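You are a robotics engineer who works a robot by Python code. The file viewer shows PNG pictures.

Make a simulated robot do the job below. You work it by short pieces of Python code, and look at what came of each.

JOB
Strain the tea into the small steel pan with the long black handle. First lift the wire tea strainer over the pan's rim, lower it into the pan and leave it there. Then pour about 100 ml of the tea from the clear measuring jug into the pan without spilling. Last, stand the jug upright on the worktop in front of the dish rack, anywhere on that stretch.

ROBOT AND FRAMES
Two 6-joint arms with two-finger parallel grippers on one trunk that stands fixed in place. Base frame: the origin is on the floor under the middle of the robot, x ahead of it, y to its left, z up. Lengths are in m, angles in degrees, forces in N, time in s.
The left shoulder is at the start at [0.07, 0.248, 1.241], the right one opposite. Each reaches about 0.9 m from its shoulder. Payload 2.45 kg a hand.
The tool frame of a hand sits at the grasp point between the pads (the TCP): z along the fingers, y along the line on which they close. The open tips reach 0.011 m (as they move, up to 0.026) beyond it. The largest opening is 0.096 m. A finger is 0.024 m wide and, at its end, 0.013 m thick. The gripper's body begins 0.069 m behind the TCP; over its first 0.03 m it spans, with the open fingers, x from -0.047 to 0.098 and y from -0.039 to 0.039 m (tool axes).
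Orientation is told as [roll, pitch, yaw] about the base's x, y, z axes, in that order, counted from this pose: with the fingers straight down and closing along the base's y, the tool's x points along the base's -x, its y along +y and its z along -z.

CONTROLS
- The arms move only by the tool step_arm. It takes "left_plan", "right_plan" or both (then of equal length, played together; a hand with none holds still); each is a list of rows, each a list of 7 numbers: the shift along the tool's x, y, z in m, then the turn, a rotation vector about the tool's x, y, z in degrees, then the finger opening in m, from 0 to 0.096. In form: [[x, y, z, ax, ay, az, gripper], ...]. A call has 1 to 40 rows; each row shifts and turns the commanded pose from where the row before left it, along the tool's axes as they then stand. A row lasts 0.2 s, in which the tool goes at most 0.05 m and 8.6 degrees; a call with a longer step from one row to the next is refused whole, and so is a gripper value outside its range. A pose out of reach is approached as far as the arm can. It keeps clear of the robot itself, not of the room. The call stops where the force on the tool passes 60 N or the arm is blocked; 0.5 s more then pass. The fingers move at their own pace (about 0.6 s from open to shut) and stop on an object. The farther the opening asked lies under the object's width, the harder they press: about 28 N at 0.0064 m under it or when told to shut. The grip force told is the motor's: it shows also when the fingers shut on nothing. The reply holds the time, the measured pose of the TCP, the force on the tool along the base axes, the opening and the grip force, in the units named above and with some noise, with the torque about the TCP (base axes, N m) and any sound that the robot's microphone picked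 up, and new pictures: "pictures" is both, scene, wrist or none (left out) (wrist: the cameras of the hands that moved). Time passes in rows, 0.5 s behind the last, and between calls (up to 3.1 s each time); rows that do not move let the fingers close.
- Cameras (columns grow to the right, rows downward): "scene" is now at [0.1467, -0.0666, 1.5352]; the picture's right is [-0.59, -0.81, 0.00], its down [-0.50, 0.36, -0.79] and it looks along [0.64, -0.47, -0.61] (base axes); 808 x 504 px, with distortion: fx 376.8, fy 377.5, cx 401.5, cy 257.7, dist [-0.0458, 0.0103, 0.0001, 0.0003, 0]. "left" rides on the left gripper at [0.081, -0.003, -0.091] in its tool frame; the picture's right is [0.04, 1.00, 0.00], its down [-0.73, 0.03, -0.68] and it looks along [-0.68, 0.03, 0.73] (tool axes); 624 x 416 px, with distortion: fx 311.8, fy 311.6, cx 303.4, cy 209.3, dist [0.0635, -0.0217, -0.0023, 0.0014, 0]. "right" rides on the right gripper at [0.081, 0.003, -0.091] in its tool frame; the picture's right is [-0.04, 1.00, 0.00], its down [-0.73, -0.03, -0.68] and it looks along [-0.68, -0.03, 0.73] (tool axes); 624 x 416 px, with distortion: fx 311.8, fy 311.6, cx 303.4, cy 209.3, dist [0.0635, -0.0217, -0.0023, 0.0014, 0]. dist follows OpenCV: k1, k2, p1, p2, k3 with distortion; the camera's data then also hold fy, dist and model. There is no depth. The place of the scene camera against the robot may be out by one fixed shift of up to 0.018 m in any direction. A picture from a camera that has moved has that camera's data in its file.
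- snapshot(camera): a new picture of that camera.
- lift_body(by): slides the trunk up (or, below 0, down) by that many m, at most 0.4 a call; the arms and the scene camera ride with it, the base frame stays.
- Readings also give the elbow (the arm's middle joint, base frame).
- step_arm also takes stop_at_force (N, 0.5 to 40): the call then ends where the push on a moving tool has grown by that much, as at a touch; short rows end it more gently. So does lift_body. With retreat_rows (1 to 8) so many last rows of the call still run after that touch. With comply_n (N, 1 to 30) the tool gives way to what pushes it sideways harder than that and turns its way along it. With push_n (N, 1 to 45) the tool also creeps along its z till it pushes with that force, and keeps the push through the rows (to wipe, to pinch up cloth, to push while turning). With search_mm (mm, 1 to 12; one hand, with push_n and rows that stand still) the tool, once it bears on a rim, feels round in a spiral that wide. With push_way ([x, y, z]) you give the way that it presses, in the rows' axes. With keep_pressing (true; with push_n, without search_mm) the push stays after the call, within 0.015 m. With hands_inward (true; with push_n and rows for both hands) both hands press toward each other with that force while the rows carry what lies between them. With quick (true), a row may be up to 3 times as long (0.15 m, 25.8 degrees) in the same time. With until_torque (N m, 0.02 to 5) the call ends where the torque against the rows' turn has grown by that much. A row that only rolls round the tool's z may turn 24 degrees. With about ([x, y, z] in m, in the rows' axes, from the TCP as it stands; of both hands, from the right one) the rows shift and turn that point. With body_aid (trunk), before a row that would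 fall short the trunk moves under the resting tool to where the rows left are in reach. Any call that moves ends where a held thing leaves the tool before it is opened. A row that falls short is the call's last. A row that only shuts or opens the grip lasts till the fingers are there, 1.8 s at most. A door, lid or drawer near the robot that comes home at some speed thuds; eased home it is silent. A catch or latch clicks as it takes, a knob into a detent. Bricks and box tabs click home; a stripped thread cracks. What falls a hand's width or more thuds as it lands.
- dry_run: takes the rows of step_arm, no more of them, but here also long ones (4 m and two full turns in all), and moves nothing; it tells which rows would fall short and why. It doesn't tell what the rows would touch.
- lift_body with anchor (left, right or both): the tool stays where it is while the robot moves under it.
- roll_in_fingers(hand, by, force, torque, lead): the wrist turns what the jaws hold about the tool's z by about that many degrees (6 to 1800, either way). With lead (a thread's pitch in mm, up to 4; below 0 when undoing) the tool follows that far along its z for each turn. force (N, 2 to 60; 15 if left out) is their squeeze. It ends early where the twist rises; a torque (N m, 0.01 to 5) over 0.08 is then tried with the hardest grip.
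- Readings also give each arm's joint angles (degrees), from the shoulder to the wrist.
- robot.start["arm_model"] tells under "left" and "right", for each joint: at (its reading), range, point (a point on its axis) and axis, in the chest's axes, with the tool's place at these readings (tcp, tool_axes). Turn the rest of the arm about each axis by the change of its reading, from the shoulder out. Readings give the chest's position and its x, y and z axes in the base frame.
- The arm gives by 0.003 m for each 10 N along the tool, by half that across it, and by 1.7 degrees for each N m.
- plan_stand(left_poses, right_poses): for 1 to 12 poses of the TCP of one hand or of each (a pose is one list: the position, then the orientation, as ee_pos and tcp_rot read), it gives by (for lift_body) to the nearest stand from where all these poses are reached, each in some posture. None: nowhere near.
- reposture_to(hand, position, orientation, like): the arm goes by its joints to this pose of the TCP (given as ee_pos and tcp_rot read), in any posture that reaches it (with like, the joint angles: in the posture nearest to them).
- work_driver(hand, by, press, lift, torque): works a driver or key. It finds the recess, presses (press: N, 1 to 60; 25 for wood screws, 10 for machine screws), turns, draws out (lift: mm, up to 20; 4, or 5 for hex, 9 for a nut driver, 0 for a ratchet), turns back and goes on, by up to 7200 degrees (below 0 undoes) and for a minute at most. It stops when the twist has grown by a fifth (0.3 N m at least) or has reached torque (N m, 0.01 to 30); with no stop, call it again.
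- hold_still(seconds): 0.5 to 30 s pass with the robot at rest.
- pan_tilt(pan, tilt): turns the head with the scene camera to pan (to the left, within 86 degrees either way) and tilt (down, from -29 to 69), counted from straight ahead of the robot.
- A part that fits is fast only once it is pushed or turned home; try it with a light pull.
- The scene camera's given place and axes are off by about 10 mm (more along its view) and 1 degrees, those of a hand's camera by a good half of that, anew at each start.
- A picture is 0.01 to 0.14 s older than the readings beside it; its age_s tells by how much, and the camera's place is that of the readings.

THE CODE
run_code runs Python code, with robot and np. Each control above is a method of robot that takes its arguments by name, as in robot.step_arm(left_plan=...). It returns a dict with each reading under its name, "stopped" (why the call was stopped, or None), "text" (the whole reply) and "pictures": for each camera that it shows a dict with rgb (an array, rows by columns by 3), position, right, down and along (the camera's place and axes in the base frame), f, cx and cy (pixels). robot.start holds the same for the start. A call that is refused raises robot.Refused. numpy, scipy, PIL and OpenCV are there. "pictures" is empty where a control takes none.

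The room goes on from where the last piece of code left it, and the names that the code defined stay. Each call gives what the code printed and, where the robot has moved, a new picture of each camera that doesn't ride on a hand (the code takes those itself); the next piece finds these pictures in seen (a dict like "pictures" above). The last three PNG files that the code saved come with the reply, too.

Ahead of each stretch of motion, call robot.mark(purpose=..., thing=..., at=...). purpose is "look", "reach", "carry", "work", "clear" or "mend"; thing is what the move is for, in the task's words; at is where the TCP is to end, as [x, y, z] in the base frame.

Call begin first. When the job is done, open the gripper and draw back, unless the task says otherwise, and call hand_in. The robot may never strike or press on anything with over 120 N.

Request:
begin()

```text
The code runs in /workdir/runs/start0.
time_s: 0.0
left_ee_pos: [0.5634, 0.2472, 1.2652]
left_tcp_rot: [0.0, 0.1, 0.0]
left_contact_force: [0.3, -0.3, -0.9]
left_moment: [0.01, 0.0, -0.01]
left_gripper_width: 0.0961
left_grasp_force: 0.0
left_joint angles: [154.5, 0.0, 0.0, 87.4, 0.0, -67.0, 0.0]
left_elbow: [0.2583, 0.2492, 1.5678]
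right_ee_pos: [0.5636, -0.2483, 1.1884]
right_tcp_rot: [-0.1, 0.0, 0.0]
right_contact_force: [-0.7, 0.1, -0.7]
right_moment: [0.0, -0.04, 0.0]
right_gripper_width: 0.0961
right_grasp_force: 0.2
right_joint angles: [149.9, 0.0, 0.0, 94.7, 0.0, -55.0, 0.0]
right_elbow: [0.2859, -0.2516, 1.5481]
trunk travel left (down, up): [-0.725, 0.115]
chest position: [0.0044, 0.0008, 1.2411]
chest axes: [[1.0, 0.0, -0.0038], [0.0, 1.0, 0.0], [0.0038, 0.0, 1.0]]
head pan, tilt: [-36.2, 37.7]
at 0 s; pictures: scene
```

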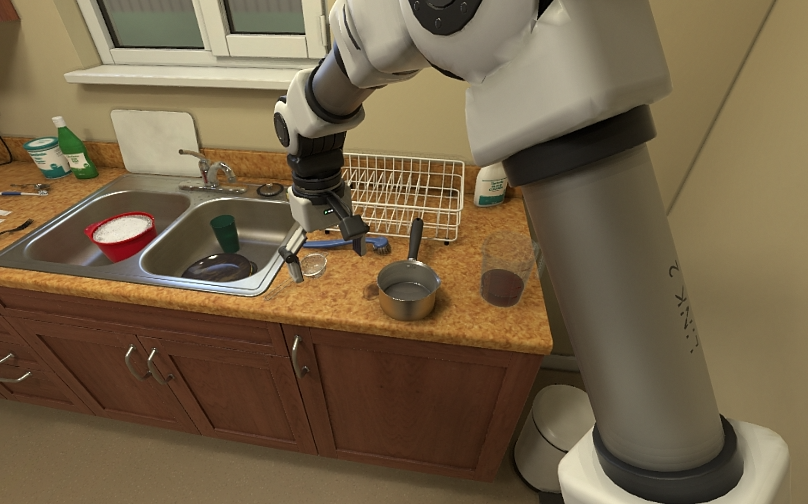

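```python
import numpy as np, cv2, json
from PIL import Image
print(robot.start.keys())
print(robot.start['text'])
print(json.dumps(robot.start['arm_model'],default=str))
P={}
for c in ['scene','left','right']:
    r=robot.snapshot(camera=c)
    p=r['pictures'][c]
    P[c]=p
    print({k:v for k,v in p.items() if k!='rgb'})
im=Image.fromarray(P['scene']['rgb']).crop((260,140,580,360)).resize((1280,880),Image.LANCZOS); im.save('a.png')
Image.fromarray(P['left']['rgb']).resize((1248,832),Image.LANCZOS).save('b.png')
Image.fromarray(P['right']['rgb']).resize((1248,832),Image.LANCZOS).save('c.png')
```

```text
dict_keys(['stopped', 'text', 'time_s', 'left_ee_pos', 'left_tcp_rot', 'left_contact_force', 'left_moment', 'left_gripper_width', 'left_grasp_force', 'left_joint angles', 'left_elbow', 'right_ee_pos', 'right_tcp_rot', 'right_contact_force', 'right_moment', 'right_gripper_width', 'right_grasp_force', 'right_joint angles', 'right_elbow', 'trunk travel left (down, up)', 'chest position', 'chest axes', 'head pan, tilt', 'pictures', 'arm_model'])
time_s: 0.0
left_ee_pos: [0.5634, 0.2472, 1.2652]
left_tcp_rot: [0.0, 0.1, 0.0]
left_contact_force: [0.3, -0.3, -0.9]
left_moment: [0.01, 0.0, -0.01]
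left_gripper_width: 0.0961
left_grasp_force: 0.0
left_joint angles: [154.5, 0.0, 0.0, 87.4, 0.0, -67.0, 0.0]
left_elbow: [0.2583, 0.2492, 1.5678]
right_ee_pos: [0.5636, -0.2483, 1.1884]
right_tcp_rot: [-0.1, 0.0, 0.0]
right_contact_force: [-0.7, 0.1, -0.7]
right_moment: [0.0, -0.04, 0.0]
right_gripper_width: 0.0961
right_grasp_force: 0.2
right_joint angles: [149.9, 0.0, 0.0, 94.7, 0.0, -55.0, 0.0]
right_elbow: [0.2859, -0.2516, 1.5481]
trunk travel left (down, up): [-0.725, 0.115]
chest position: [0.0044, 0.0008, 1.2411]
chest axes: [[1.0, 0.0, -0.0038], [0.0, 1.0, 0.0], [0.0038, 0.0, 1.0]]
head pan, tilt: [-36.2, 37.7]
{"left": {"at": [154.55, 0.0, 0.0, 87.41, 0.0, -66.99, 0.0], "range": [[-66.0, 170.0], [-23.0, 147.0], [0.0, 0.0], [2.0, 144.0], [-164.0, 164.0], [-115.0, 115.0], [-172.0, 172.0]], "point": [[0.0653, 0.1759, 0.0005], [0.0653, 0.2482, 0.0005], [0.1133, 0.2483, 0.1025], [0.2535, 0.2483, 0.3272], [0.3573, 0.2483, 0.3175], [0.5527, 0.2483, 0.236], [0.553, 0.2483, 0.181]], "axis": [[0.0, -1.0, 0.0], [-0.9046, 0.0, 0.4263], [0.0, 0.0, 0.0], [0.0, 1.0, -0.0001], [-0.9229, 0.0, 0.3849], [0.0, -1.0, 0.0], [-0.0065, 0.0, 1.0]], "slides": [false, false, false, false, false, false, false], "tcp": [0.554, 0.2483, 0.0294], "tool_axes": [[-1.0, 0.0, -0.0065], [0.0, 1.0, 0.0], [0.0065, 0.0, -1.0]]}, "right": {"at": [149.92, 0.0, 0.0, 94.73, -0.03, -54.96, 0.01], "range": [[-66.0, 170.0], [-23.0, 147.0], [0.0, 0.0], [2.0, 144.0], [-164.0, 164.0], [-115.0, 115.0], [-172.0, 172.0]], "point": [[0.0653, -0.1759, 0.0005], [0.0653, -0.2482, 0.0005], [0.1214, -0.2482, 0.0983], [0.2793, -0.2482, 0.311], [0.3789, -0.2482, 0.2799], [0.5531, -0.2482, 0.1598], [0.5535, -0.2482, 0.1048]], "axis": [[0.0, -1.0, 0.0], [0.8672, 0.0, -0.498], [0.0, 0.0, 0.0], [0.0, 1.0, 0.0], [0.8232, 0.0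, -0.5677], [0.0002, -1.0, 0.0003], [0.0077, -0.0003, -1.0]], "slides": [false, false, false, false, false, false, false], "tcp": [0.5547, -0.2483, -0.0468], "tool_axes": [[-1.0, 0.0, -0.0077], [0.0, 1.0, -0.0003], [0.0077, -0.0003, -1.0]]}}
{'position': array([ 0.1467, -0.0666,  1.5352]), 'right': array([-0.5911, -0.8066,  0.0022]), 'down': array([-0.4964,  0.3616, -0.7892]), 'along': array([ 0.6358, -0.4676, -0.6141]), 'f': 376.8, 'cx': 401.5, 'cy': 257.7, 'fy': 377.5, 'dist': array([-0.0458,  0.0103,  0.0001,  0.0003,  0.    ]), 'model': 'radial', 'age_s': 0.044}
{'position': array([0.4827, 0.2435, 1.3573]), 'right': array([-3.960e-02,  9.992e-01,  4.000e-04]), 'down': array([0.7334, 0.0287, 0.6792]), 'along': array([ 0.6786,  0.0272, -0.7339]), 'f': 311.8, 'cx': 303.4, 'cy': 209.3, 'fy': 311.6, 'dist': array([ 0.0635, -0.0217, -0.0023,  0.0014,  0.    ]), 'model': 'radial', 'age_s': 0.029}
{'position': array([ 0.4831, -0.2437,  1.2792]), 'right': array([ 3.940e-02,  9.992e-01, -9.000e-04]), 'down': array([ 0.7331, -0.0283,  0.6796]), 'along': array([ 0.679 , -0.0274, -0.7337]), 'f': 311.8, 'cx': 303.4, 'cy': 209.3, 'fy': 311.6, 'dist': array([ 0.0635, -0.0217, -0.0023,  0.0014,  0.    ]), 'model': 'radial', 'age_s': 0.028}
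at 0 s; pictures: a.png, b.png, c.png
```

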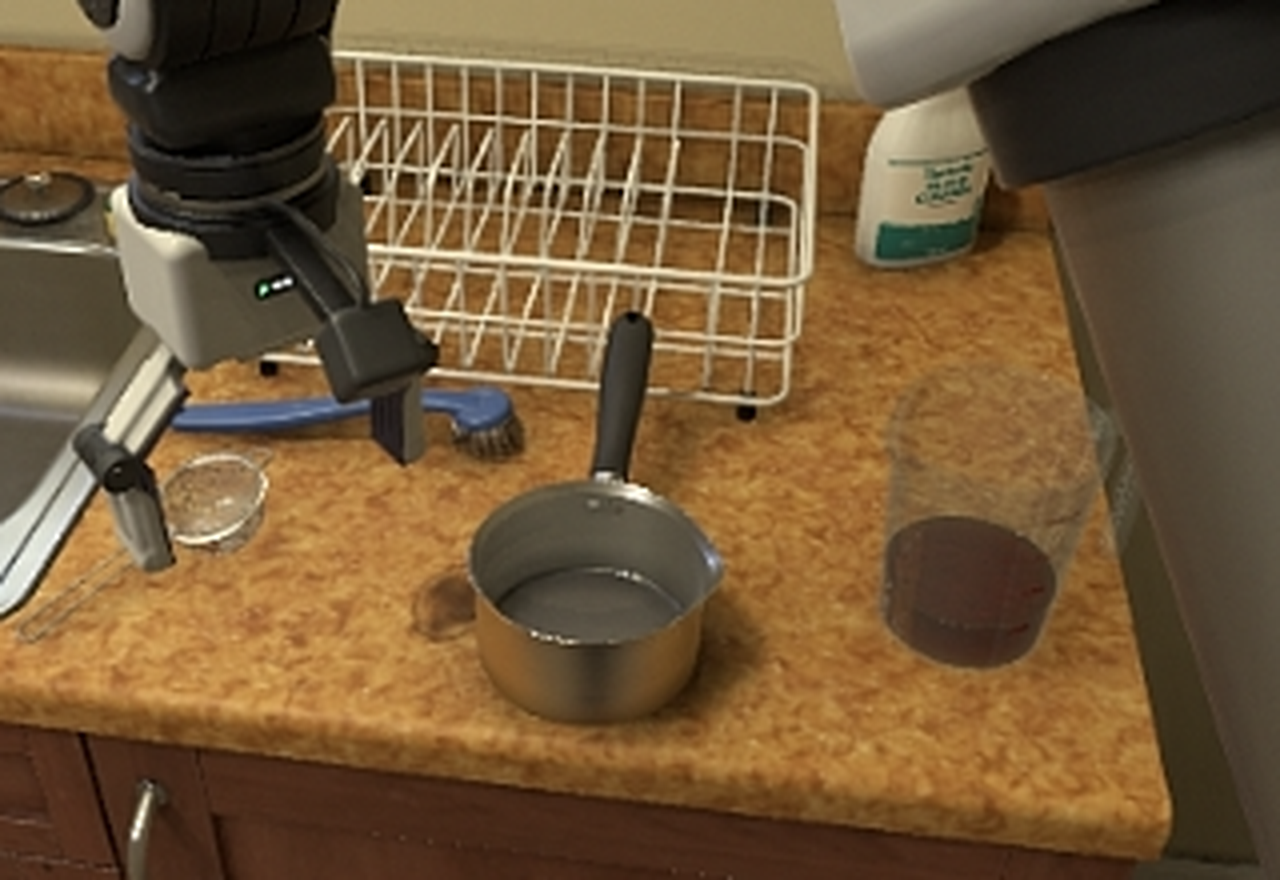

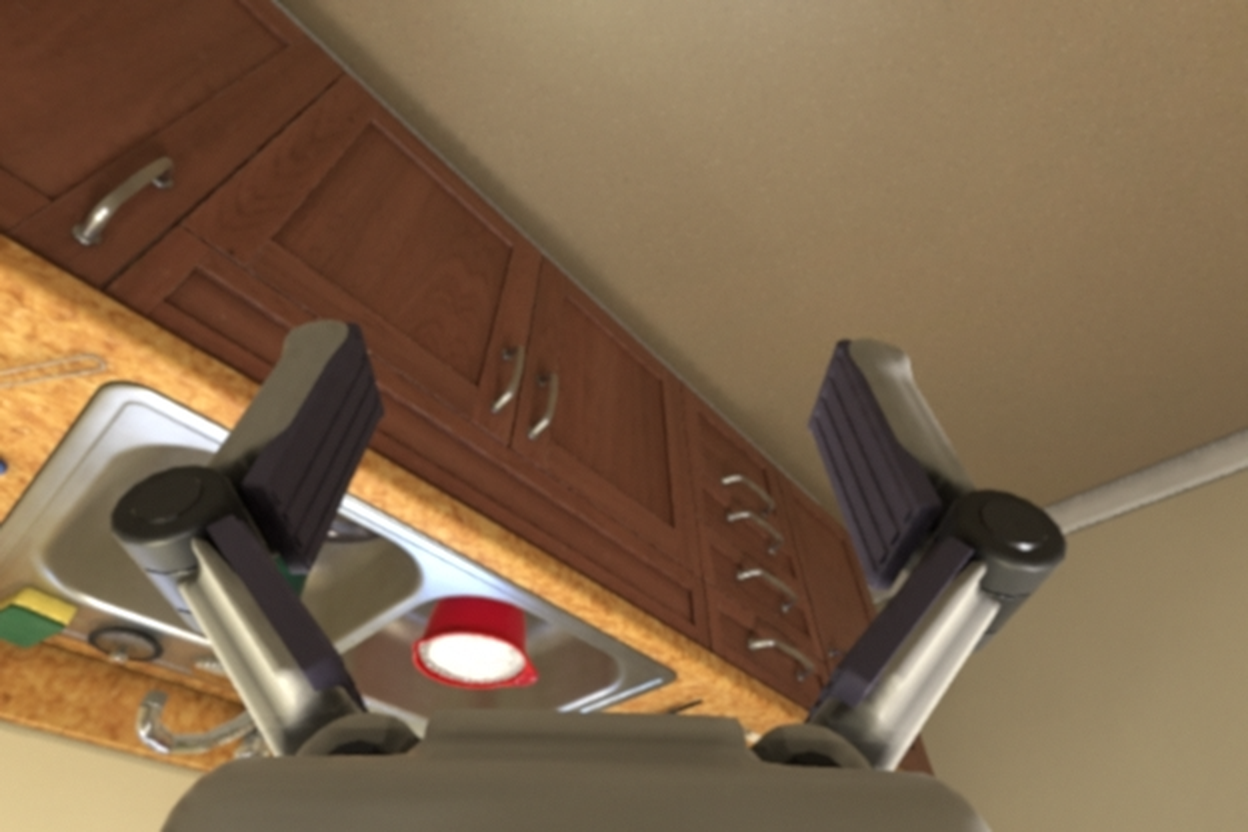

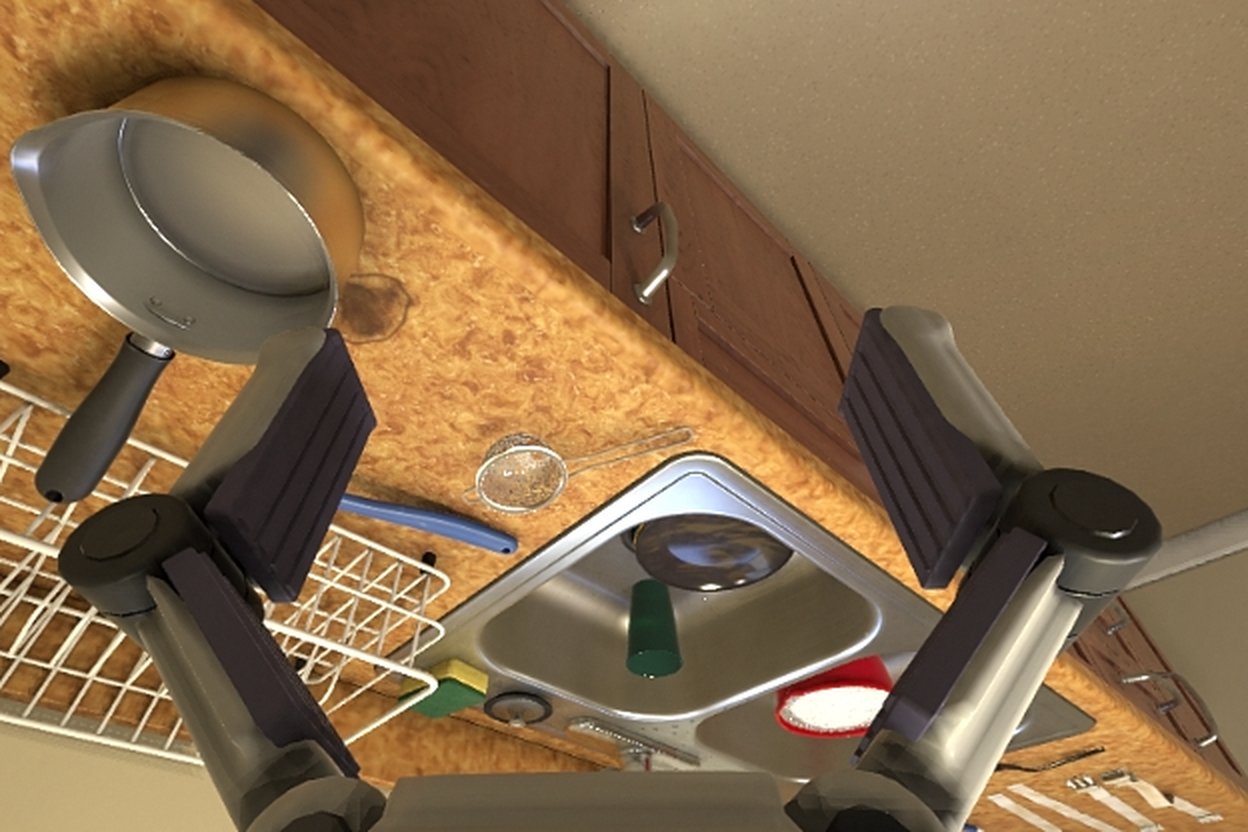

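```python
from scipy.spatial.transform import Rotation as Rot
from scipy.optimize import least_squares
def K(p): return np.array([[p['f'],0,p['cx']],[0,p.get('fy',p['f']),p['cy']],[0,0,1.]])
def Rc(p):
    M=np.array([p['right'],p['down'],p['along']],float)
    u,s,vt=np.linalg.svd(M); return u@vt
def ray(p,uv):
    n=cv2.undistortPoints(np.array([[uv]],float),K(p),np.array(p['dist'],float))[0,0]
    d=Rc(p).T@np.array([n[0],n[1],1.]); return np.array(p['position'],float),d/np.linalg.norm(d)
def proj(p,X):
    X=np.atleast_2d(np.array(X,float)); c=(X-np.array(p['position']))@Rc(p).T
    uv,_=cv2.projectPoints(c,np.zeros(3),np.zeros(3),K(p),np.array(p['dist'],float)); return uv[:,0,:]
def onz(p,uv,z):
    o,d=ray(p,uv); return o+d*(z-o[2])/d[2]
def tri(obs):
    A=np.zeros((3,3));b=np.zeros(3)
    rs=[ray(p,uv) for p,uv in obs]
    for o,d in rs:
        M=np.eye(3)-np.outer(d,d);A+=M;b+=M@o
    X=np.linalg.solve(A,b)
    return X,[float(np.linalg.norm(np.cross(X-o,d))) for o,d in rs]
def crop(p,box,s,name,pts=None,grid=True,gs=10):
    rgb=p['rgb'] if isinstance(p,dict) else p
    x0,y0,x1,y1=box
    im=np.array(Image.fromarray(rgb).crop(box).resize(((x1-x0)*s,(y1-y0)*s),Image.BICUBIC))
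    if grid:
        for x in range((x0//gs+1)*gs,x1,gs):
            X=int((x-x0+0.5)*s); cv2.line(im,(X,0),(X,8),(255,255,0),1)
            if (x//gs)%2==0: cv2.putText(im,str(x),(X-12,20),0,0.4,(255,255,0),1)
        for y in range((y0//gs+1)*gs,y1,gs):
            Y=int((y-y0+0.5)*s); cv2.line(im,(0,Y),(8,Y),(255,255,0),1)
            if (y//gs)%2==0: cv2.putText(im,str(y),(10,Y+4),0,0.4,(255,255,0),1)
    if pts is not None:
        for u,v in pts:
            if abs(u)<1e4 and abs(v)<1e4: cv2.circle(im,(int((u-x0+0.5)*s),int((v-y0+0.5)*s)),1,(0,255,0),-1)
    Image.fromarray(im).save(name)
crop(P['scene'],(255,225,395,315),9,'a.png')
crop(P['scene'],(460,215,560,325),9,'b.png')
crop(P['right'],(215,195,365,285),8,'c.png')
```

```text
at 0 s; pictures: a.png, b.png, c.png
```

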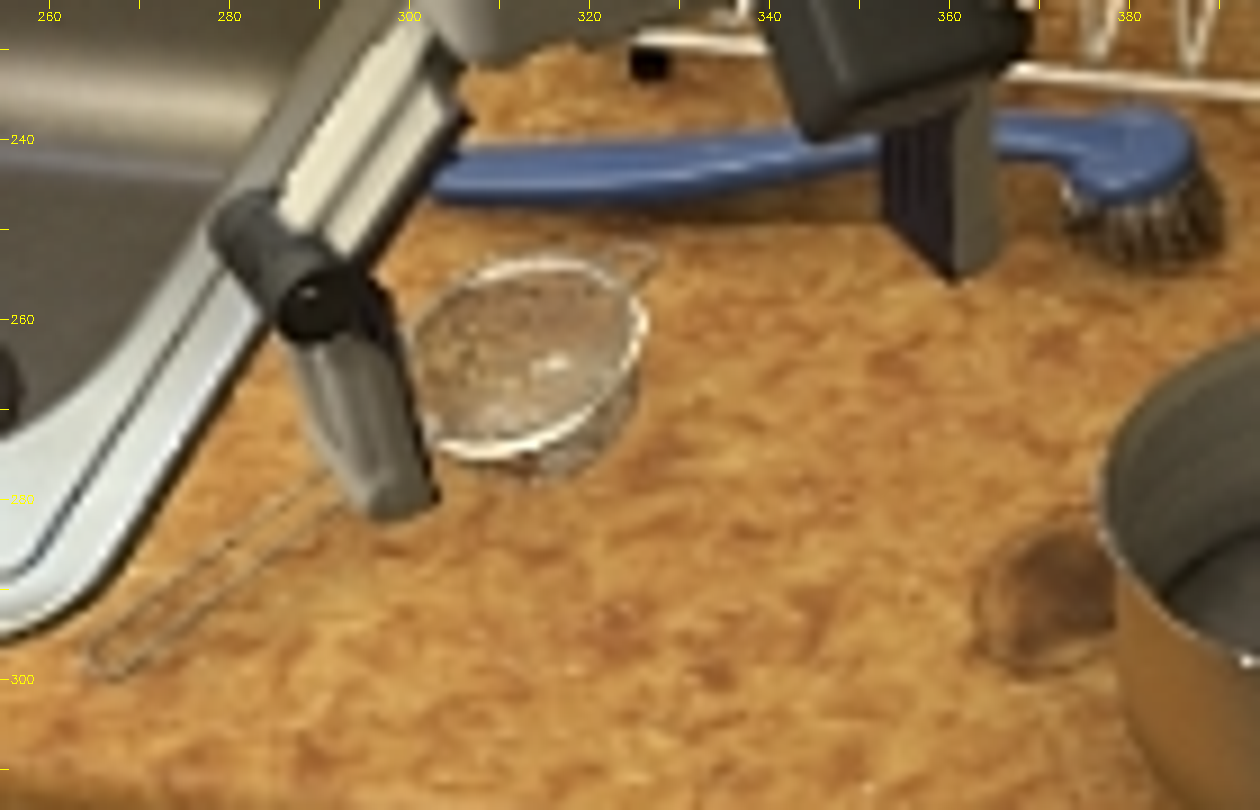

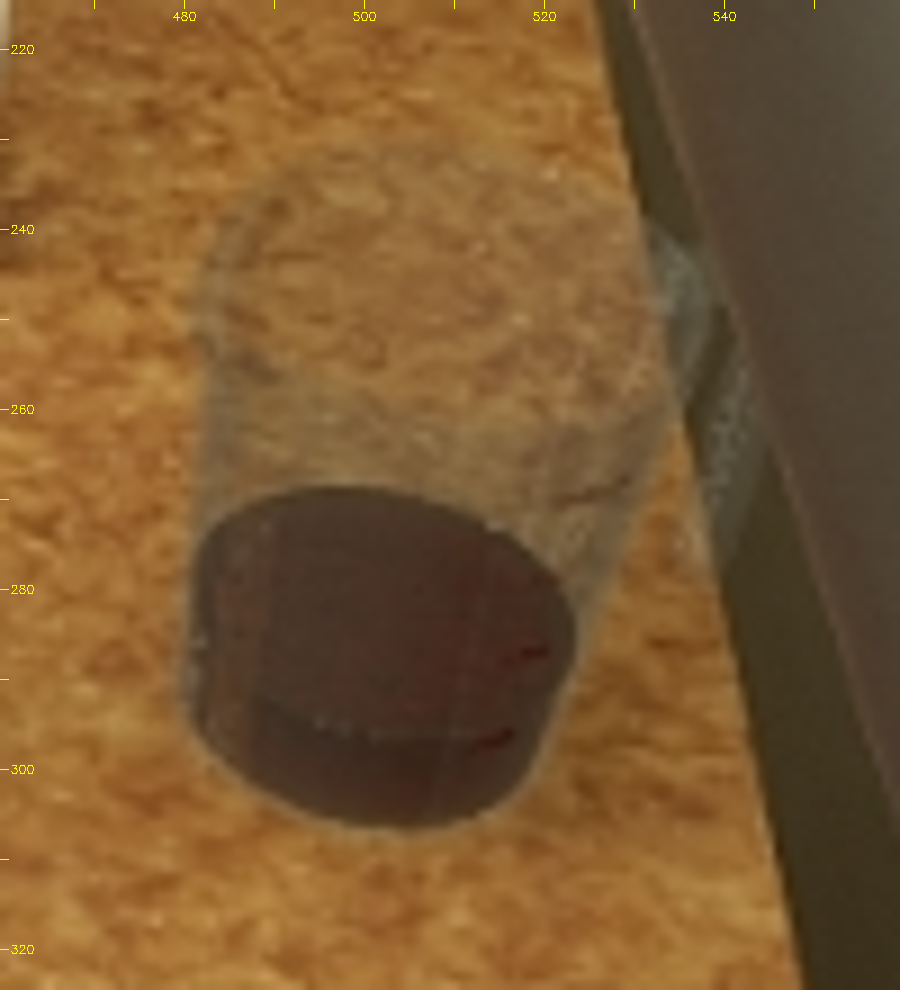

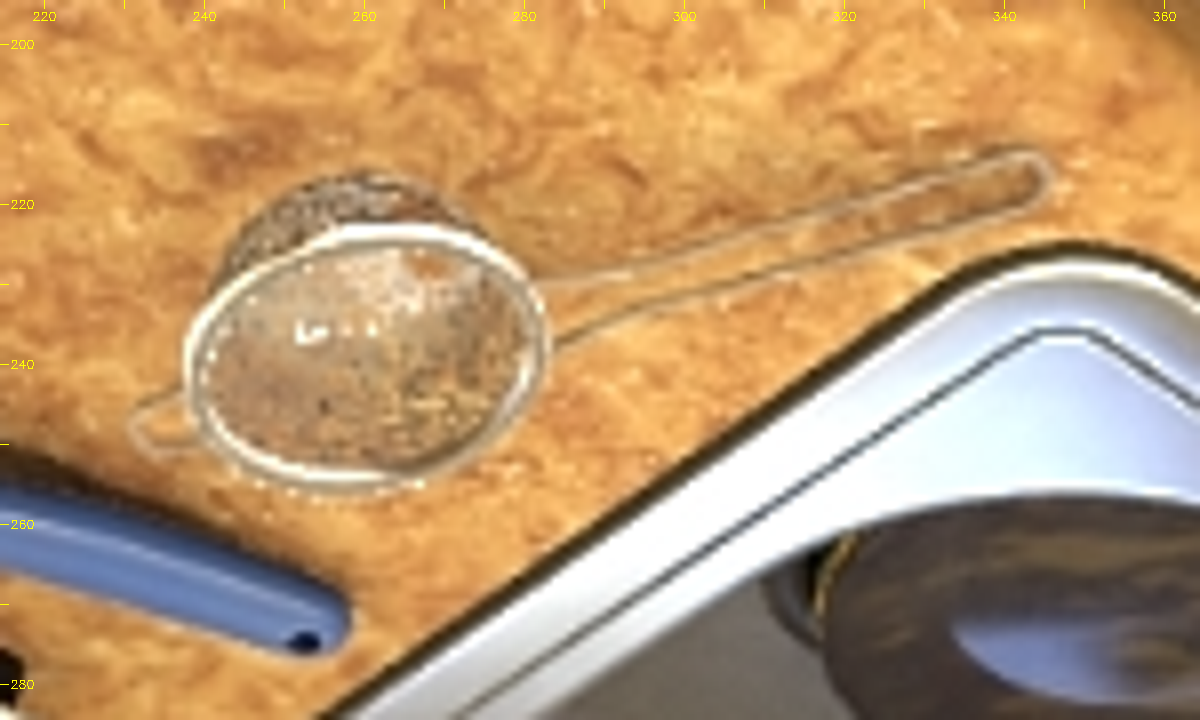

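```python
S=P['scene'];R0=P['right'];L0=P['left']
print('handle end',tri([(S,(264.8,299.3)),(R0,(345.3,215.5))]))
print('tab end',tri([(S,(326.6,252.0)),(R0,(231,248.5))]))
print('bowl ctr',tri([(S,(312.5,264.5)),(R0,(260.2,239.2))]))
print('pan handle hole',tri([(S,(260+633/4-.5,140+317/4-.5)),(R0,(55/2-.5,496/2-.5))]))
print('rack foot',tri([(S,(326.8,231.5)),(R0,(429/2-.5,558/2-.5))]))
print('handle end L',tri([(L0,(106/2-.5,365/2-.5)),(R0,(345.3,215.5))]),tri([(L0,(106/2-.5,365/2-.5)),(S,(264.8,299.3))]))
crop(S,(355,205,465,330),8,'a.png')
crop(R0,(0,25,220,260),5,'b.png')
crop(L0,(0,100,130,260),6,'c.png')
```

```text
handle end (array([ 0.85188193, -0.18653327,  0.90652724]), [0.005424720745852171, 0.005424720745852076])
tab end (array([ 0.91726107, -0.38821286,  0.917601  ]), [0.0068638223271532675, 0.006863822327153521])
bowl ctr (array([ 0.90023879, -0.33527994,  0.9109504 ]), [0.005306381469921978, 0.0053063814699222415])
pan handle hole (array([ 0.73234893, -0.54500411,  1.06088701]), [0.002269442326934046, 0.0022694423269340163])
rack foot (array([ 1.39570814, -0.59398102,  0.64282154]), [0.004159306239009075, 0.004159306239009202])
handle end L (array([ 0.85076836, -0.18843302,  0.90399699]), [0.002589078660516174, 0.002589078660515907]) (array([ 0.8489339 , -0.18341061,  0.91334531]), [0.002039213872182317, 0.0020392138721827607])
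at 0 s; pictures: a.png, b.png, c.png
```

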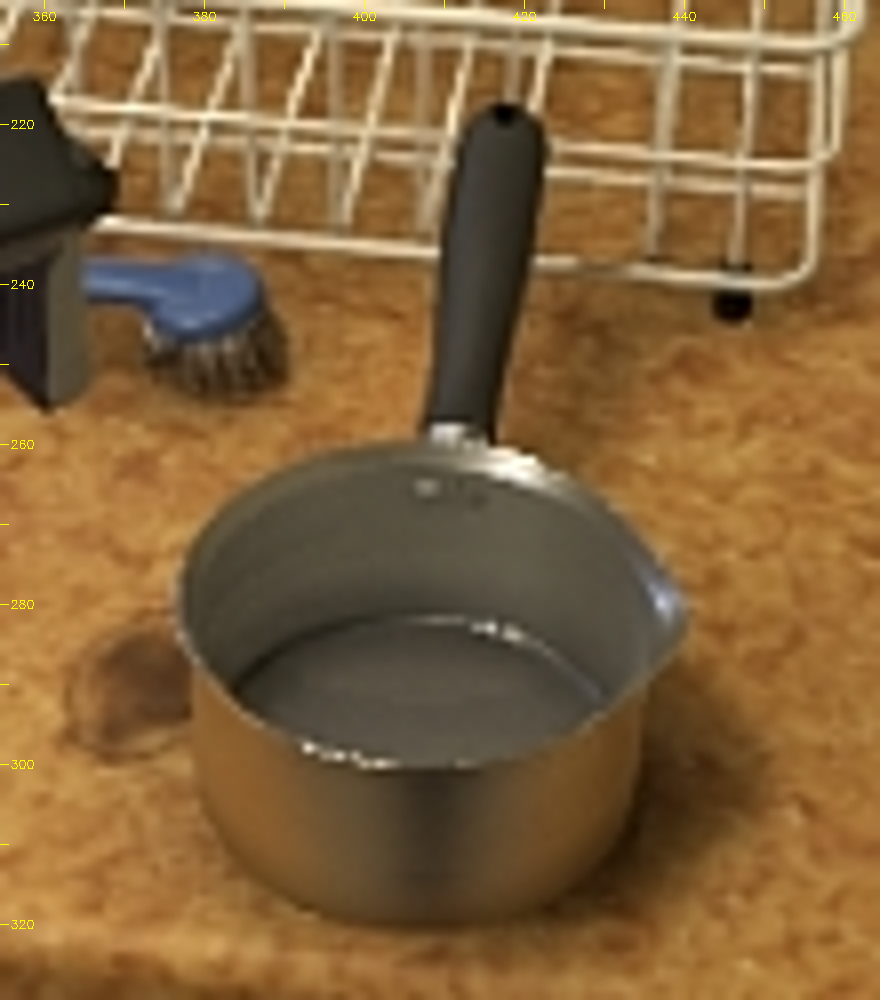

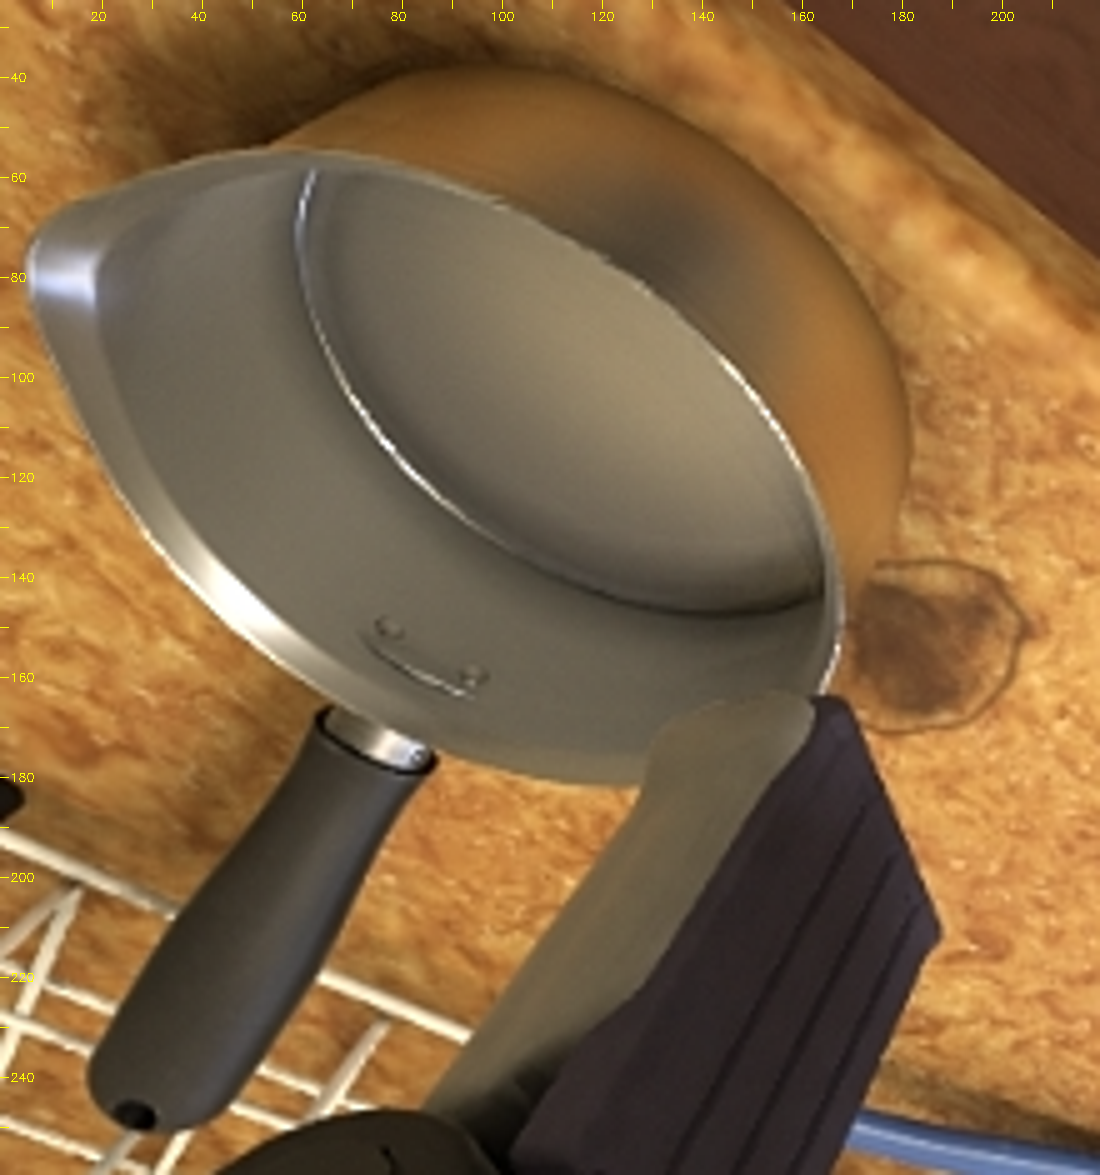

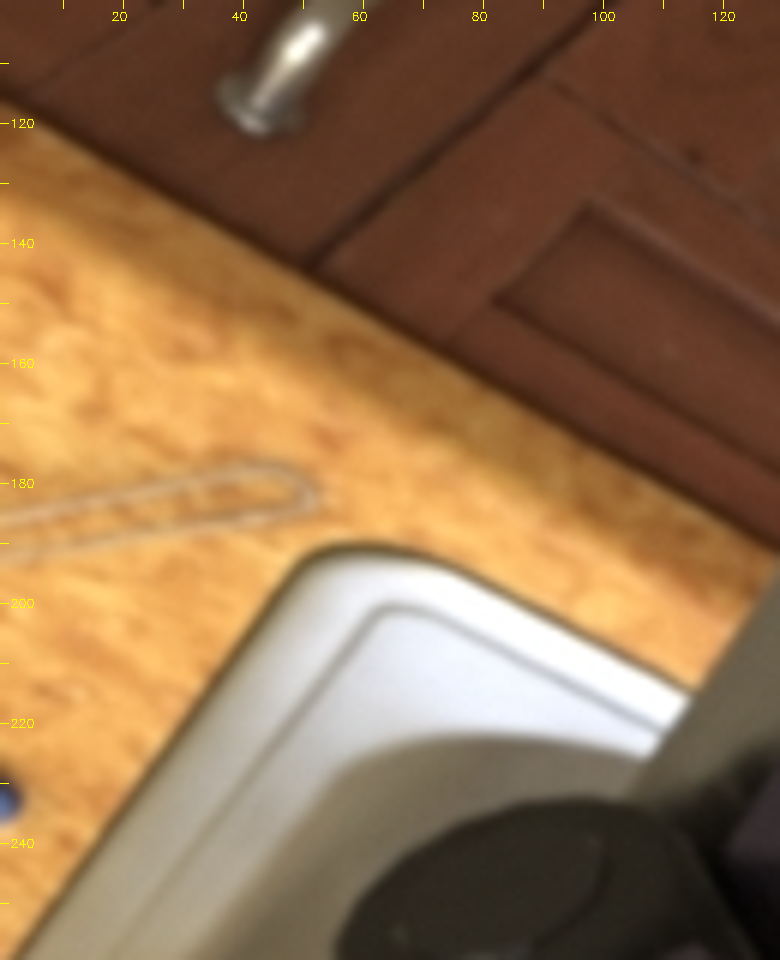

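```python
def ortho(p,z,xr=(0.2,1.3),yr=(-1.1,0.1),res=0.00125):
    xs=np.arange(xr[1],xr[0],-res); ys=np.arange(yr[1],yr[0],-res)
    X,Y=np.meshgrid(xs,ys,indexing='ij')
    pts=np.stack([X,Y,np.full_like(X,z)],-1).reshape(-1,3)
    c=(pts-p['position'])@Rc(p).T
    x=c[:,0]/c[:,2];y=c[:,1]/c[:,2];r2=x*x+y*y
    k1,k2,p1,p2,k3=p['dist'];f=1+k1*r2+k2*r2*r2
    u=p['f']*(x*f+2*p1*x*y+p2*(r2+2*x*x))+p['cx'];v=p['fy']*(y*f+p1*(r2+2*y*y)+2*p2*x*y)+p['cy']
    bad=(c[:,2]<0.02)|(r2>2.2);u[bad]=-10
    im=cv2.remap(p['rgb'],u.reshape(X.shape).astype('f4'),v.reshape(X.shape).astype('f4'),cv2.INTER_CUBIC)
    return im
def ogrid(im,xr=(0.2,1.3),yr=(-1.1,0.1),res=0.00125,st=0.1):
    im=im.copy()
    for x in np.arange(np.ceil(xr[0]/st)*st,xr[1],st):
        r=int((xr[1]-x)/res);cv2.line(im,(0,r),(im.shape[1],r),(0,255,255),1);cv2.putText(im,'%.2f'%x,(2,r-2),0,0.4,(255,255,255),1)
    for y in np.arange(np.ceil(yr[0]/st)*st,yr[1],st):
        c=int((yr[1]-y)/res);cv2.line(im,(c,0),(c,im.shape[0]),(0,255,255),1);cv2.putText(im,'%.2f'%y,(c+2,12),0,0.4,(255,255,255),1)
    return im
Image.fromarray(ogrid(ortho(S,0.905))).save('a.png')
Image.fromarray(ogrid(ortho(R0,0.905))).save('b.png')
def fitcirc(P2):
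    P2=np.array(P2)[:,:2];A=np.c_[2*P2,np.ones(len(P2))];s=np.linalg.lstsq(A,(P2**2).sum(1),rcond=None)[0]
    r=np.sqrt(s[2]+s[0]**2+s[1]**2);return s[:2].round(4),round(r,4),np.std(np.linalg.norm(P2-s[:2],axis=1)).round(4)
rimS=[(376.5,280),(380,270),(390,262.8),(400,260),(420,261.8),(428,266.5),(430,294),(420,298.8),(408,300.5),(395,298.5),(385,293.5),(379,287.5)]
rimR=[(60,54.5),(80,57.5),(100,64.5),(120,76),(140,92),(155,109),(165,129),(168.5,148),(164,162),(120,181.5),(100,178.5),(60,163),(45,150),(30,133)]
for z in [0.96,0.97,0.98,0.99,1.0]:
    print(z,fitcirc([onz(S,u,z) for u in rimS]),fitcirc([onz(R0,u,z) for u in rimR]))
botR=[(80,39.5),(100,37.5),(120,41),(140,51),(160,68),(172,84),(180,103)]
botS=[(380,304),(385,312),(392,317),(400,319.5),(408,320.3),(418,319),(427,314),(433,306)]
for z in [0.9,0.905,0.91,0.915]:
    print(z,fitcirc([onz(S,u,z) for u in botS]),fitcirc([onz(R0,u,z) for u in botR]))
jb=[(479.5,293),(482,298),(488,302.5),(495,306),(503,307.5),(511,306.3),(517,303),(520,298.5)]
print('jug base',fitcirc([onz(S,u,0.905) for u in jb]))
jt=[(481.5,248),(484,239),(490,233.5),(500,230),(510,230.5),(520,233.5),(531,239),(537,245),(538.5,250),(536,257),(528,261.5),(515,262.5),(500,260),(488,256)]
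for z in [1.0,1.02,1.04,1.06]: print('jug top',z,fitcirc([onz(S,u,z) for u in jt]))
jl=[(481.5,279),(484,272.8),(490,269.5),(497,268.4),(505,269.5),(513,272.5),(520,277.5),(523.5,285),(521,292),(514,296),(505,296.8),(495,295),(487,291)]
for z in [0.93,0.94,0.95]: print('jug liq',z,fitcirc([onz(S,u,z) for u in jl]))
```

```text
0.96 (array([ 0.6706, -0.4678]), np.float64(0.0709), np.float64(0.001)) (array([ 0.6481, -0.4804]), np.float64(0.0752), np.float64(0.0009))
0.97 (array([ 0.6615, -0.4608]), np.float64(0.0697), np.float64(0.001)) (array([ 0.6429, -0.473 ]), np.float64(0.0728), np.float64(0.0009))
0.98 (array([ 0.6524, -0.4538]), np.float64(0.0685), np.float64(0.001)) (array([ 0.6378, -0.4656]), np.float64(0.0705), np.float64(0.0009))
0.99 (array([ 0.6433, -0.4469]), np.float64(0.0672), np.float64(0.001)) (array([ 0.6326, -0.4581]), np.float64(0.0681), np.float64(0.0009))
1.0 (array([ 0.6342, -0.4399]), np.float64(0.066), np.float64(0.001)) (array([ 0.6274, -0.4507]), np.float64(0.0658), np.float64(0.0008))
0.9 (array([ 0.663 , -0.4626]), np.float64(0.0647), np.float64(0.0004)) (array([ 0.6414, -0.4717]), np.float64(0.0674), np.float64(0.0002))
0.905 (array([ 0.659 , -0.4595]), np.float64(0.0642), np.float64(0.0004)) (array([ 0.6393, -0.4687]), np.float64(0.0665), np.float64(0.0002))
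0.91 (array([ 0.6549, -0.4563]), np.float64(0.0636), np.float64(0.0004)) (array([ 0.6372, -0.4657]), np.float64(0.0656), np.float64(0.0002))
0.915 (array([ 0.6508, -0.4532]), np.float64(0.0631), np.float64(0.0004)) (array([ 0.6351, -0.4627]), np.float64(0.0647), np.float64(0.0002))
jug base (array([ 0.5457, -0.6579]), np.float64(0.0494), np.float64(0.0005))
jug top 1.0 (array([ 0.5843, -0.713 ]), np.float64(0.0675), np.float64(0.0023))
jug top 1.02 (array([ 0.568 , -0.6888]), np.float64(0.065), np.float64(0.0022))
jug top 1.04 (array([ 0.5516, -0.6647]), np.float64(0.0625), np.float64(0.0021))
jug top 1.06 (array([ 0.5353, -0.6405]), np.float64(0.0599), np.float64(0.002))
jug liq 0.93 (array([ 0.5522, -0.6672]), np.float64(0.0514), np.float64(0.0008))
jug liq 0.94 (array([ 0.5455, -0.6573]), np.float64(0.0505), np.float64(0.0008))
jug liq 0.95 (array([ 0.5388, -0.6474]), np.float64(0.0497), np.float64(0.0007))
at 0 s; pictures: a.png, b.png
```

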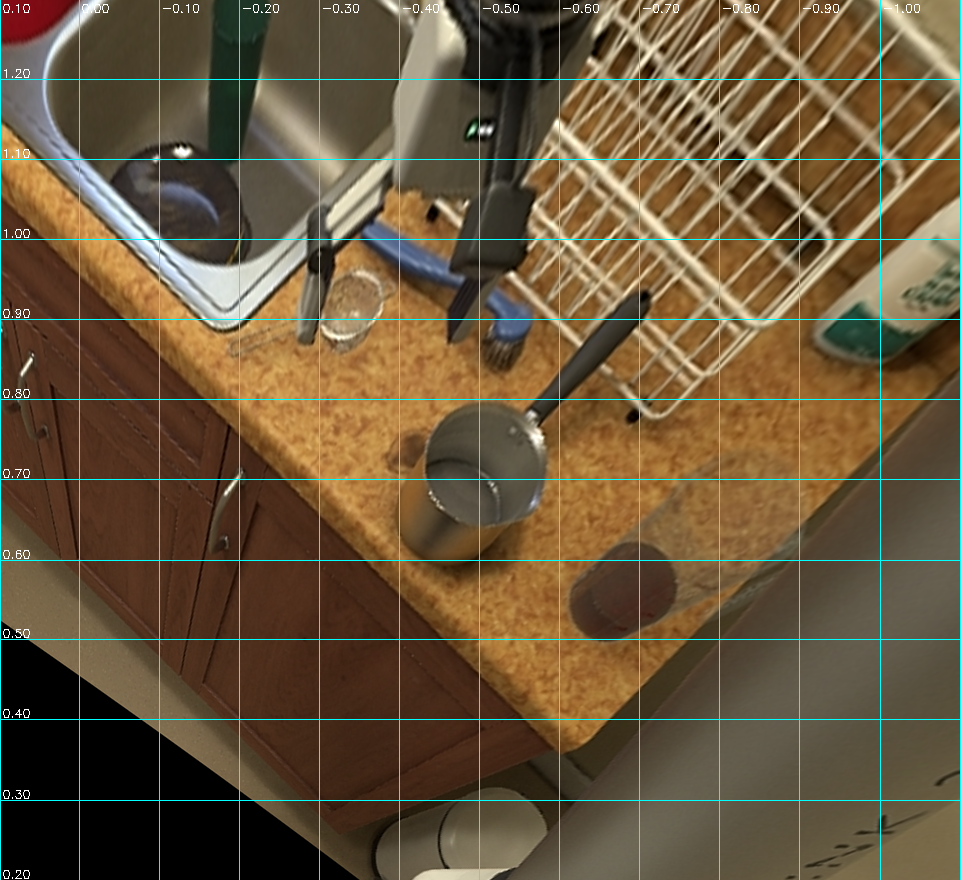

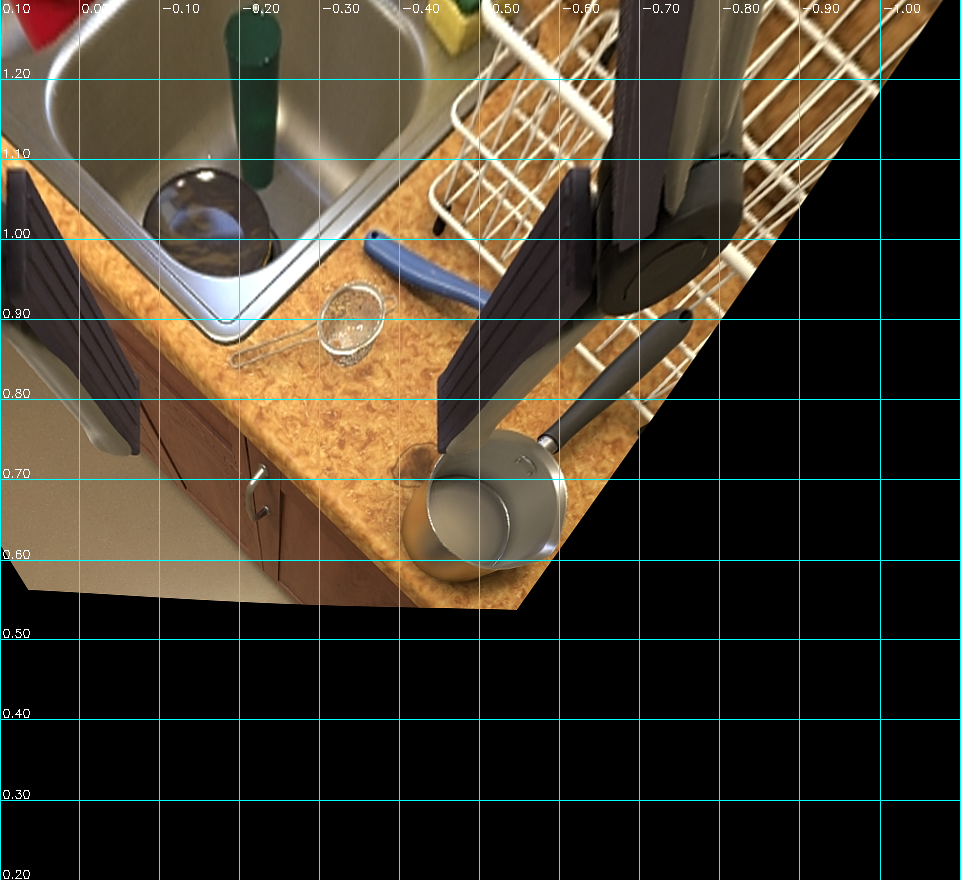

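```python
import time
D0=np.diag([-1.,1,-1])
def rpy2R(r): return Rot.from_euler('xyz',r,degrees=True).as_matrix()@D0
def R2rpy(R): return Rot.from_matrix(R@D0).as_euler('xyz',degrees=True)
AM=robot.start['arm_model']['right']
def fk(q,chest=np.array([0.0044,0.0008,1.2411]),full=False):
    R=np.eye(3);t=np.zeros(3);pts=[]
    for i in range(7):
        a=np.array(AM['axis'][i]);p=np.array(AM['point'][i]);pts.append(R@p+t+chest)
        if i==2: continue
        Ri=Rot.from_rotvec(a/np.linalg.norm(a)*np.radians(q[i]-AM['at'][i])).as_matrix()
        t=t+R@(p-Ri@p);R=R@Ri
    T=R@np.array(AM['tcp'])+t+chest; RT=R@np.array(AM['tool_axes']).T
    return (T,RT,pts) if full else (T,RT)
idx=[0,1,3,4,5,6];lo=np.array(AM['range'])[idx,0];hi=np.array(AM['range'])[idx,1]
def ik(T,R,q0,cz=1.2411):
    ch=np.array([0.0044,0.0008,cz])
    def f(x):
        q=np.zeros(7);q[idx]=x;t,r=fk(q,ch)
        return np.r_[(t-T)*1000,Rot.from_matrix(r@R.T).as_rotvec()*200]
    s=least_squares(f,np.clip(np.array(q0,float)[idx],lo+.01,hi-.01),bounds=(lo,hi))
    q=np.zeros(7);q[idx]=s.x;return q,np.linalg.norm(s.fun)
def toolR(az,t,camtop=True):
    h=np.array([np.cos(np.radians(az)),np.sin(np.radians(az)),0]);up=np.array([0,0,1.])
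    z=h*np.sin(np.radians(t))-up*np.cos(np.radians(t))
    x=h*np.cos(np.radians(t))+up*np.sin(np.radians(t))
    if not camtop:x=-x
    return np.c_[x,np.cross(z,x),z]
np.set_printoptions(precision=4,suppress=True,linewidth=160)
rimB=[(237.8,240),(241,232),(250,225.5),(262,222.5),(272,224),(280,229.5),(283,237),(280,245),(272,252),(262,255.7),(250,255),(241,249.5)]
for z in (0.93,0.935,0.94): print(z,fitcirc([onz(R0,u,z) for u in rimB]))
E=onz(R0,(345.3,215.5),0.906);print(E, onz(R0,(231,248.5),0.947))
B=np.array([*fitcirc([onz(R0,u,0.937) for u in rimB])[0],0.937]);print(B,np.degrees(np.arctan2(*(B-E)[[1,0]])),np.linalg.norm(B-E))
for az in (-65,-60,-55,-50):
  for t in (45,55,65):
    R=toolR(az,t);h=np.array([np.cos(np.radians(az)),np.sin(np.radians(az)),0])
    corner=B-0.105*h;corner[2]=0.908
    T=corner-R[:,2]*0.012+R[:,0]*0.012
    W=T-R[:,2]*0.2066
    out=[]
    for q0 in ([90,10,0,40,-60,-60,-150],[90,10,0,40,60,-60,150],[90,10,0,40,120,60,0],[90,10,0,40,-120,60,0]):
        q,e=ik(T,R,q0,1.09)
        if e<1: out.append(q.round(0))
    print(az,t,T,W,np.linalg.norm(W-[0.07,-0.2474,1.09]).round(3),out)
```

```text
0.93 (array([ 0.8739, -0.332 ]), np.float64(0.0402), np.float64(0.0035))
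0.935 (array([ 0.8683, -0.3307]), np.float64(0.0396), np.float64(0.0035))
0.94 (array([ 0.8627, -0.3295]), np.float64(0.039), np.float64(0.0034))
[ 0.8452 -0.1887  0.906 ] [ 0.8736 -0.3782  0.947 ]
[ 0.866  -0.3302  0.937 ] -81.64946983226947 0.14630387984607485
-65 45 [ 0.8216 -0.235   0.925 ] [ 0.7599 -0.1026  1.0711] 0.705 []
-65 55 [ 0.8204 -0.2324  0.9247] [ 0.7489 -0.079   1.0432] 0.701 []
-65 65 [ 0.8192 -0.2298  0.9239] [ 0.74   -0.0601  1.0113] 0.7 []
-60 45 [ 0.8135 -0.2393  0.925 ] [ 0.7405 -0.1128  1.0711] 0.684 [array([100., -12.,   0.,  25., -45., -66., -92.]), array([100., -12.,   0.,  25., 135.,  66.,  88.]), array([100., -12.,   0.,  25., 135.,  66.,  88.]), array([100., -12.,   0.,  25., -45., -66., -92.])]
-60 55 [ 0.812  -0.2367  0.9247] [ 0.7274 -0.0902  1.0432] 0.678 [array([101., -14.,   0.,  32., -58., -64., -81.]), array([101., -14.,   0.,  32., 122.,  64.,  99.]), array([101., -14.,   0.,  32., 122.,  64.,  99.]), array([101., -14.,   0.,  32., -58., -64., -81.])]
-60 65 [ 0.8106 -0.2342  0.9239] [ 0.717  -0.0721  1.0113] 0.675 [array([ 99., -16.,   0.,  34., -70., -66., -72.]), array([ 99., -16.,   0.,  34., 110.,  66., 108.]), array([ 99., -16.,   0.,  34., 110.,  66., 108.]), array([ 99., -16.,   0.,  34., -70., -66., -72.])]
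-55 45 [ 0.8058 -0.2442  0.925 ] [ 0.722  -0.1245  1.0711] 0.664 [array([107., -11.,   0.,  42., -47., -55., -89.]), array([107., -11.,   0.,  42., 133.,  55.,  91.]), array([107., -11.,   0.,  42., 133.,  55.,  91.]), array([107., -11.,   0.,  42., -47., -55., -89.])]
-55 55 [ 0.8041 -0.2418  0.9247] [ 0.707  -0.1031  1.0432] 0.655 [array([107., -14.,   0.,  47., -61., -55., -76.]), array([107., -14.,   0.,  47., 119.,  55., 104.]), array([107., -14.,   0.,  47., 119.,  55., 104.]), array([107., -14.,   0.,  47., -61., -55., -76.])]
-55 65 [ 0.8024 -0.2394  0.9239] [ 0.695  -0.0861  1.0113] 0.65 [array([106., -16.,   0.,  49., -75., -58., -64.]), array([106., -16.,   0.,  49., 105.,  58., 116.]), array([106., -16.,   0.,  49., 105.,  58., 116.]), array([106., -16.,   0.,  49., -75., -58., -64.])]
-50 45 [ 0.7985 -0.2498  0.925 ] [ 0.7046 -0.1379  1.0711] 0.644 [array([112., -11.,   0.,  52., -50., -47., -88.]), array([112., -11.,   0.,  52., 130.,  47.,  92.]), array([112., -11.,   0.,  52., 130.,  47.,  92.]), array([112., -11.,   0.,  52., -50., -47., -88.])]
-50 55 [ 0.7966 -0.2475  0.9247] [ 0.6878 -0.1179  1.0432] 0.633 [array([112., -13.,   0.,  57., -67., -47., -71.]), array([112., -13.,   0.,  57., 113.,  47., 109.]), array([112., -13.,   0.,  57., 113.,  47., 109.]), array([112., -13.,   0.,  57., -67., -47., -71.])]
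-50 65 [ 0.7948 -0.2453  0.9239] [ 0.6744 -0.1019  1.0113] 0.627 [array([110., -15.,   0.,  60., -81., -52., -58.]), array([110., -15.,   0.,  60.,  99.,  52., 122.]), array([110., -15.,   0.,  60.,  99.,  52., 122.]), array([110., -15.,   0.,  60., -81., -52., -58.])]
at 0 s; pictures: none, as the robot has not moved
```

```python
def circ3(C,R,r,n=360):
    a=np.linspace(0,2*np.pi,n,endpoint=False);return C+r*(np.outer(np.cos(a),R[:,0])+np.outer(np.sin(a),R[:,1]))
def dcurve(uvs,curve,closed=True):
    A=curve;Bq=np.roll(curve,-1,0)
    if not closed:A=A[:-1];Bq=Bq[:-1]
    out=[]
    for u in np.array(uvs,float):
        d=Bq-A;t=np.clip(((u-A)*d).sum(1)/((d*d).sum(1)+1e-12),0,1);v=u-(A+t[:,None]*d);n=np.linalg.norm(v,axis=1);i=n.argmin()
        out.append(n[i]*np.sign(d[i,0]*v[i,1]-d[i,1]*v[i,0]))
    return np.array(out)
def strR(az,pitch,roll): # x from handle end to bowl, z = bowl opening
    return Rot.from_euler('ZYX',[az,-pitch,roll],degrees=True).as_matrix()
def res(x):
    C=x[:3];R=strR(*x[3:6]);r,L,Lt=x[6:9]
    o=list(dcurve(rimB,proj(R0,circ3(C,R,r))))
    e=C-R[:,0]*L
    o+=list(proj(R0,e)[0]-(345.8,215.5))+list(proj(R0,C+R[:,0]*Lt)[0]-(230.5,248.5))
    o+=[(e[2]-0.906)*1000]
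    o+=list((proj(R0,C-R[:,0]*r)[0]-(282.3,234))*0.7)
    # bowl silhouette, hemisphere resting on worktop
    o+=[(C[2]-0.905-x[9])*1000]
    o_,d=ray(R0,(259.5,215.7)); 
    pts=np.array([C+R@np.array([(r-.003)*np.cos(a)*np.cos(b),(r-.003)*np.sin(a)*np.cos(b),-x[9]*np.sin(b)]) for a in np.linspace(0,6.283,73) for b in np.linspace(0,1.57,25)])
    o+=[proj(R0,pts)[:,1].min()-215.7]
    return np.array(o)
s=least_squares(res,[0.866,-0.33,0.937,-80,12,0,0.035,0.148,0.05,0.032],x_scale=[.01,.01,.01,5,5,5,.01,.01,.01,.01]);print(s.x,s.fun.round(2))
x=s.x;print('end',x[:3]-strR(*x[3:6])[:,0]*x[7])
pts=np.r_[circ3(x[:3],strR(*x[3:6]),x[6],60),[x[:3]-strR(*x[3:6])[:,0]*l for l in np.linspace(0,x[7],20)]]
crop(R0,(215,195,365,285),8,'a.png',proj(R0,pts))
crop(S,(255,225,395,315),9,'b.png',proj(S,pts))
```

```text
[  0.8531  -0.3266   0.9481 -86.691   16.7497   2.6125   0.0359   0.1453   0.0484   0.0433] [ 0.07  0.63  0.15 -0.2  -0.58 -0.53  0.38  0.38  0.25  0.21 -0.35 -0.61  0.1  -0.01 -0.03 -0.09  0.2   0.06 -0.29 -0.2   0.76]
end [ 0.8451 -0.1878  0.9062]
at 0 s; pictures: a.png, b.png
```

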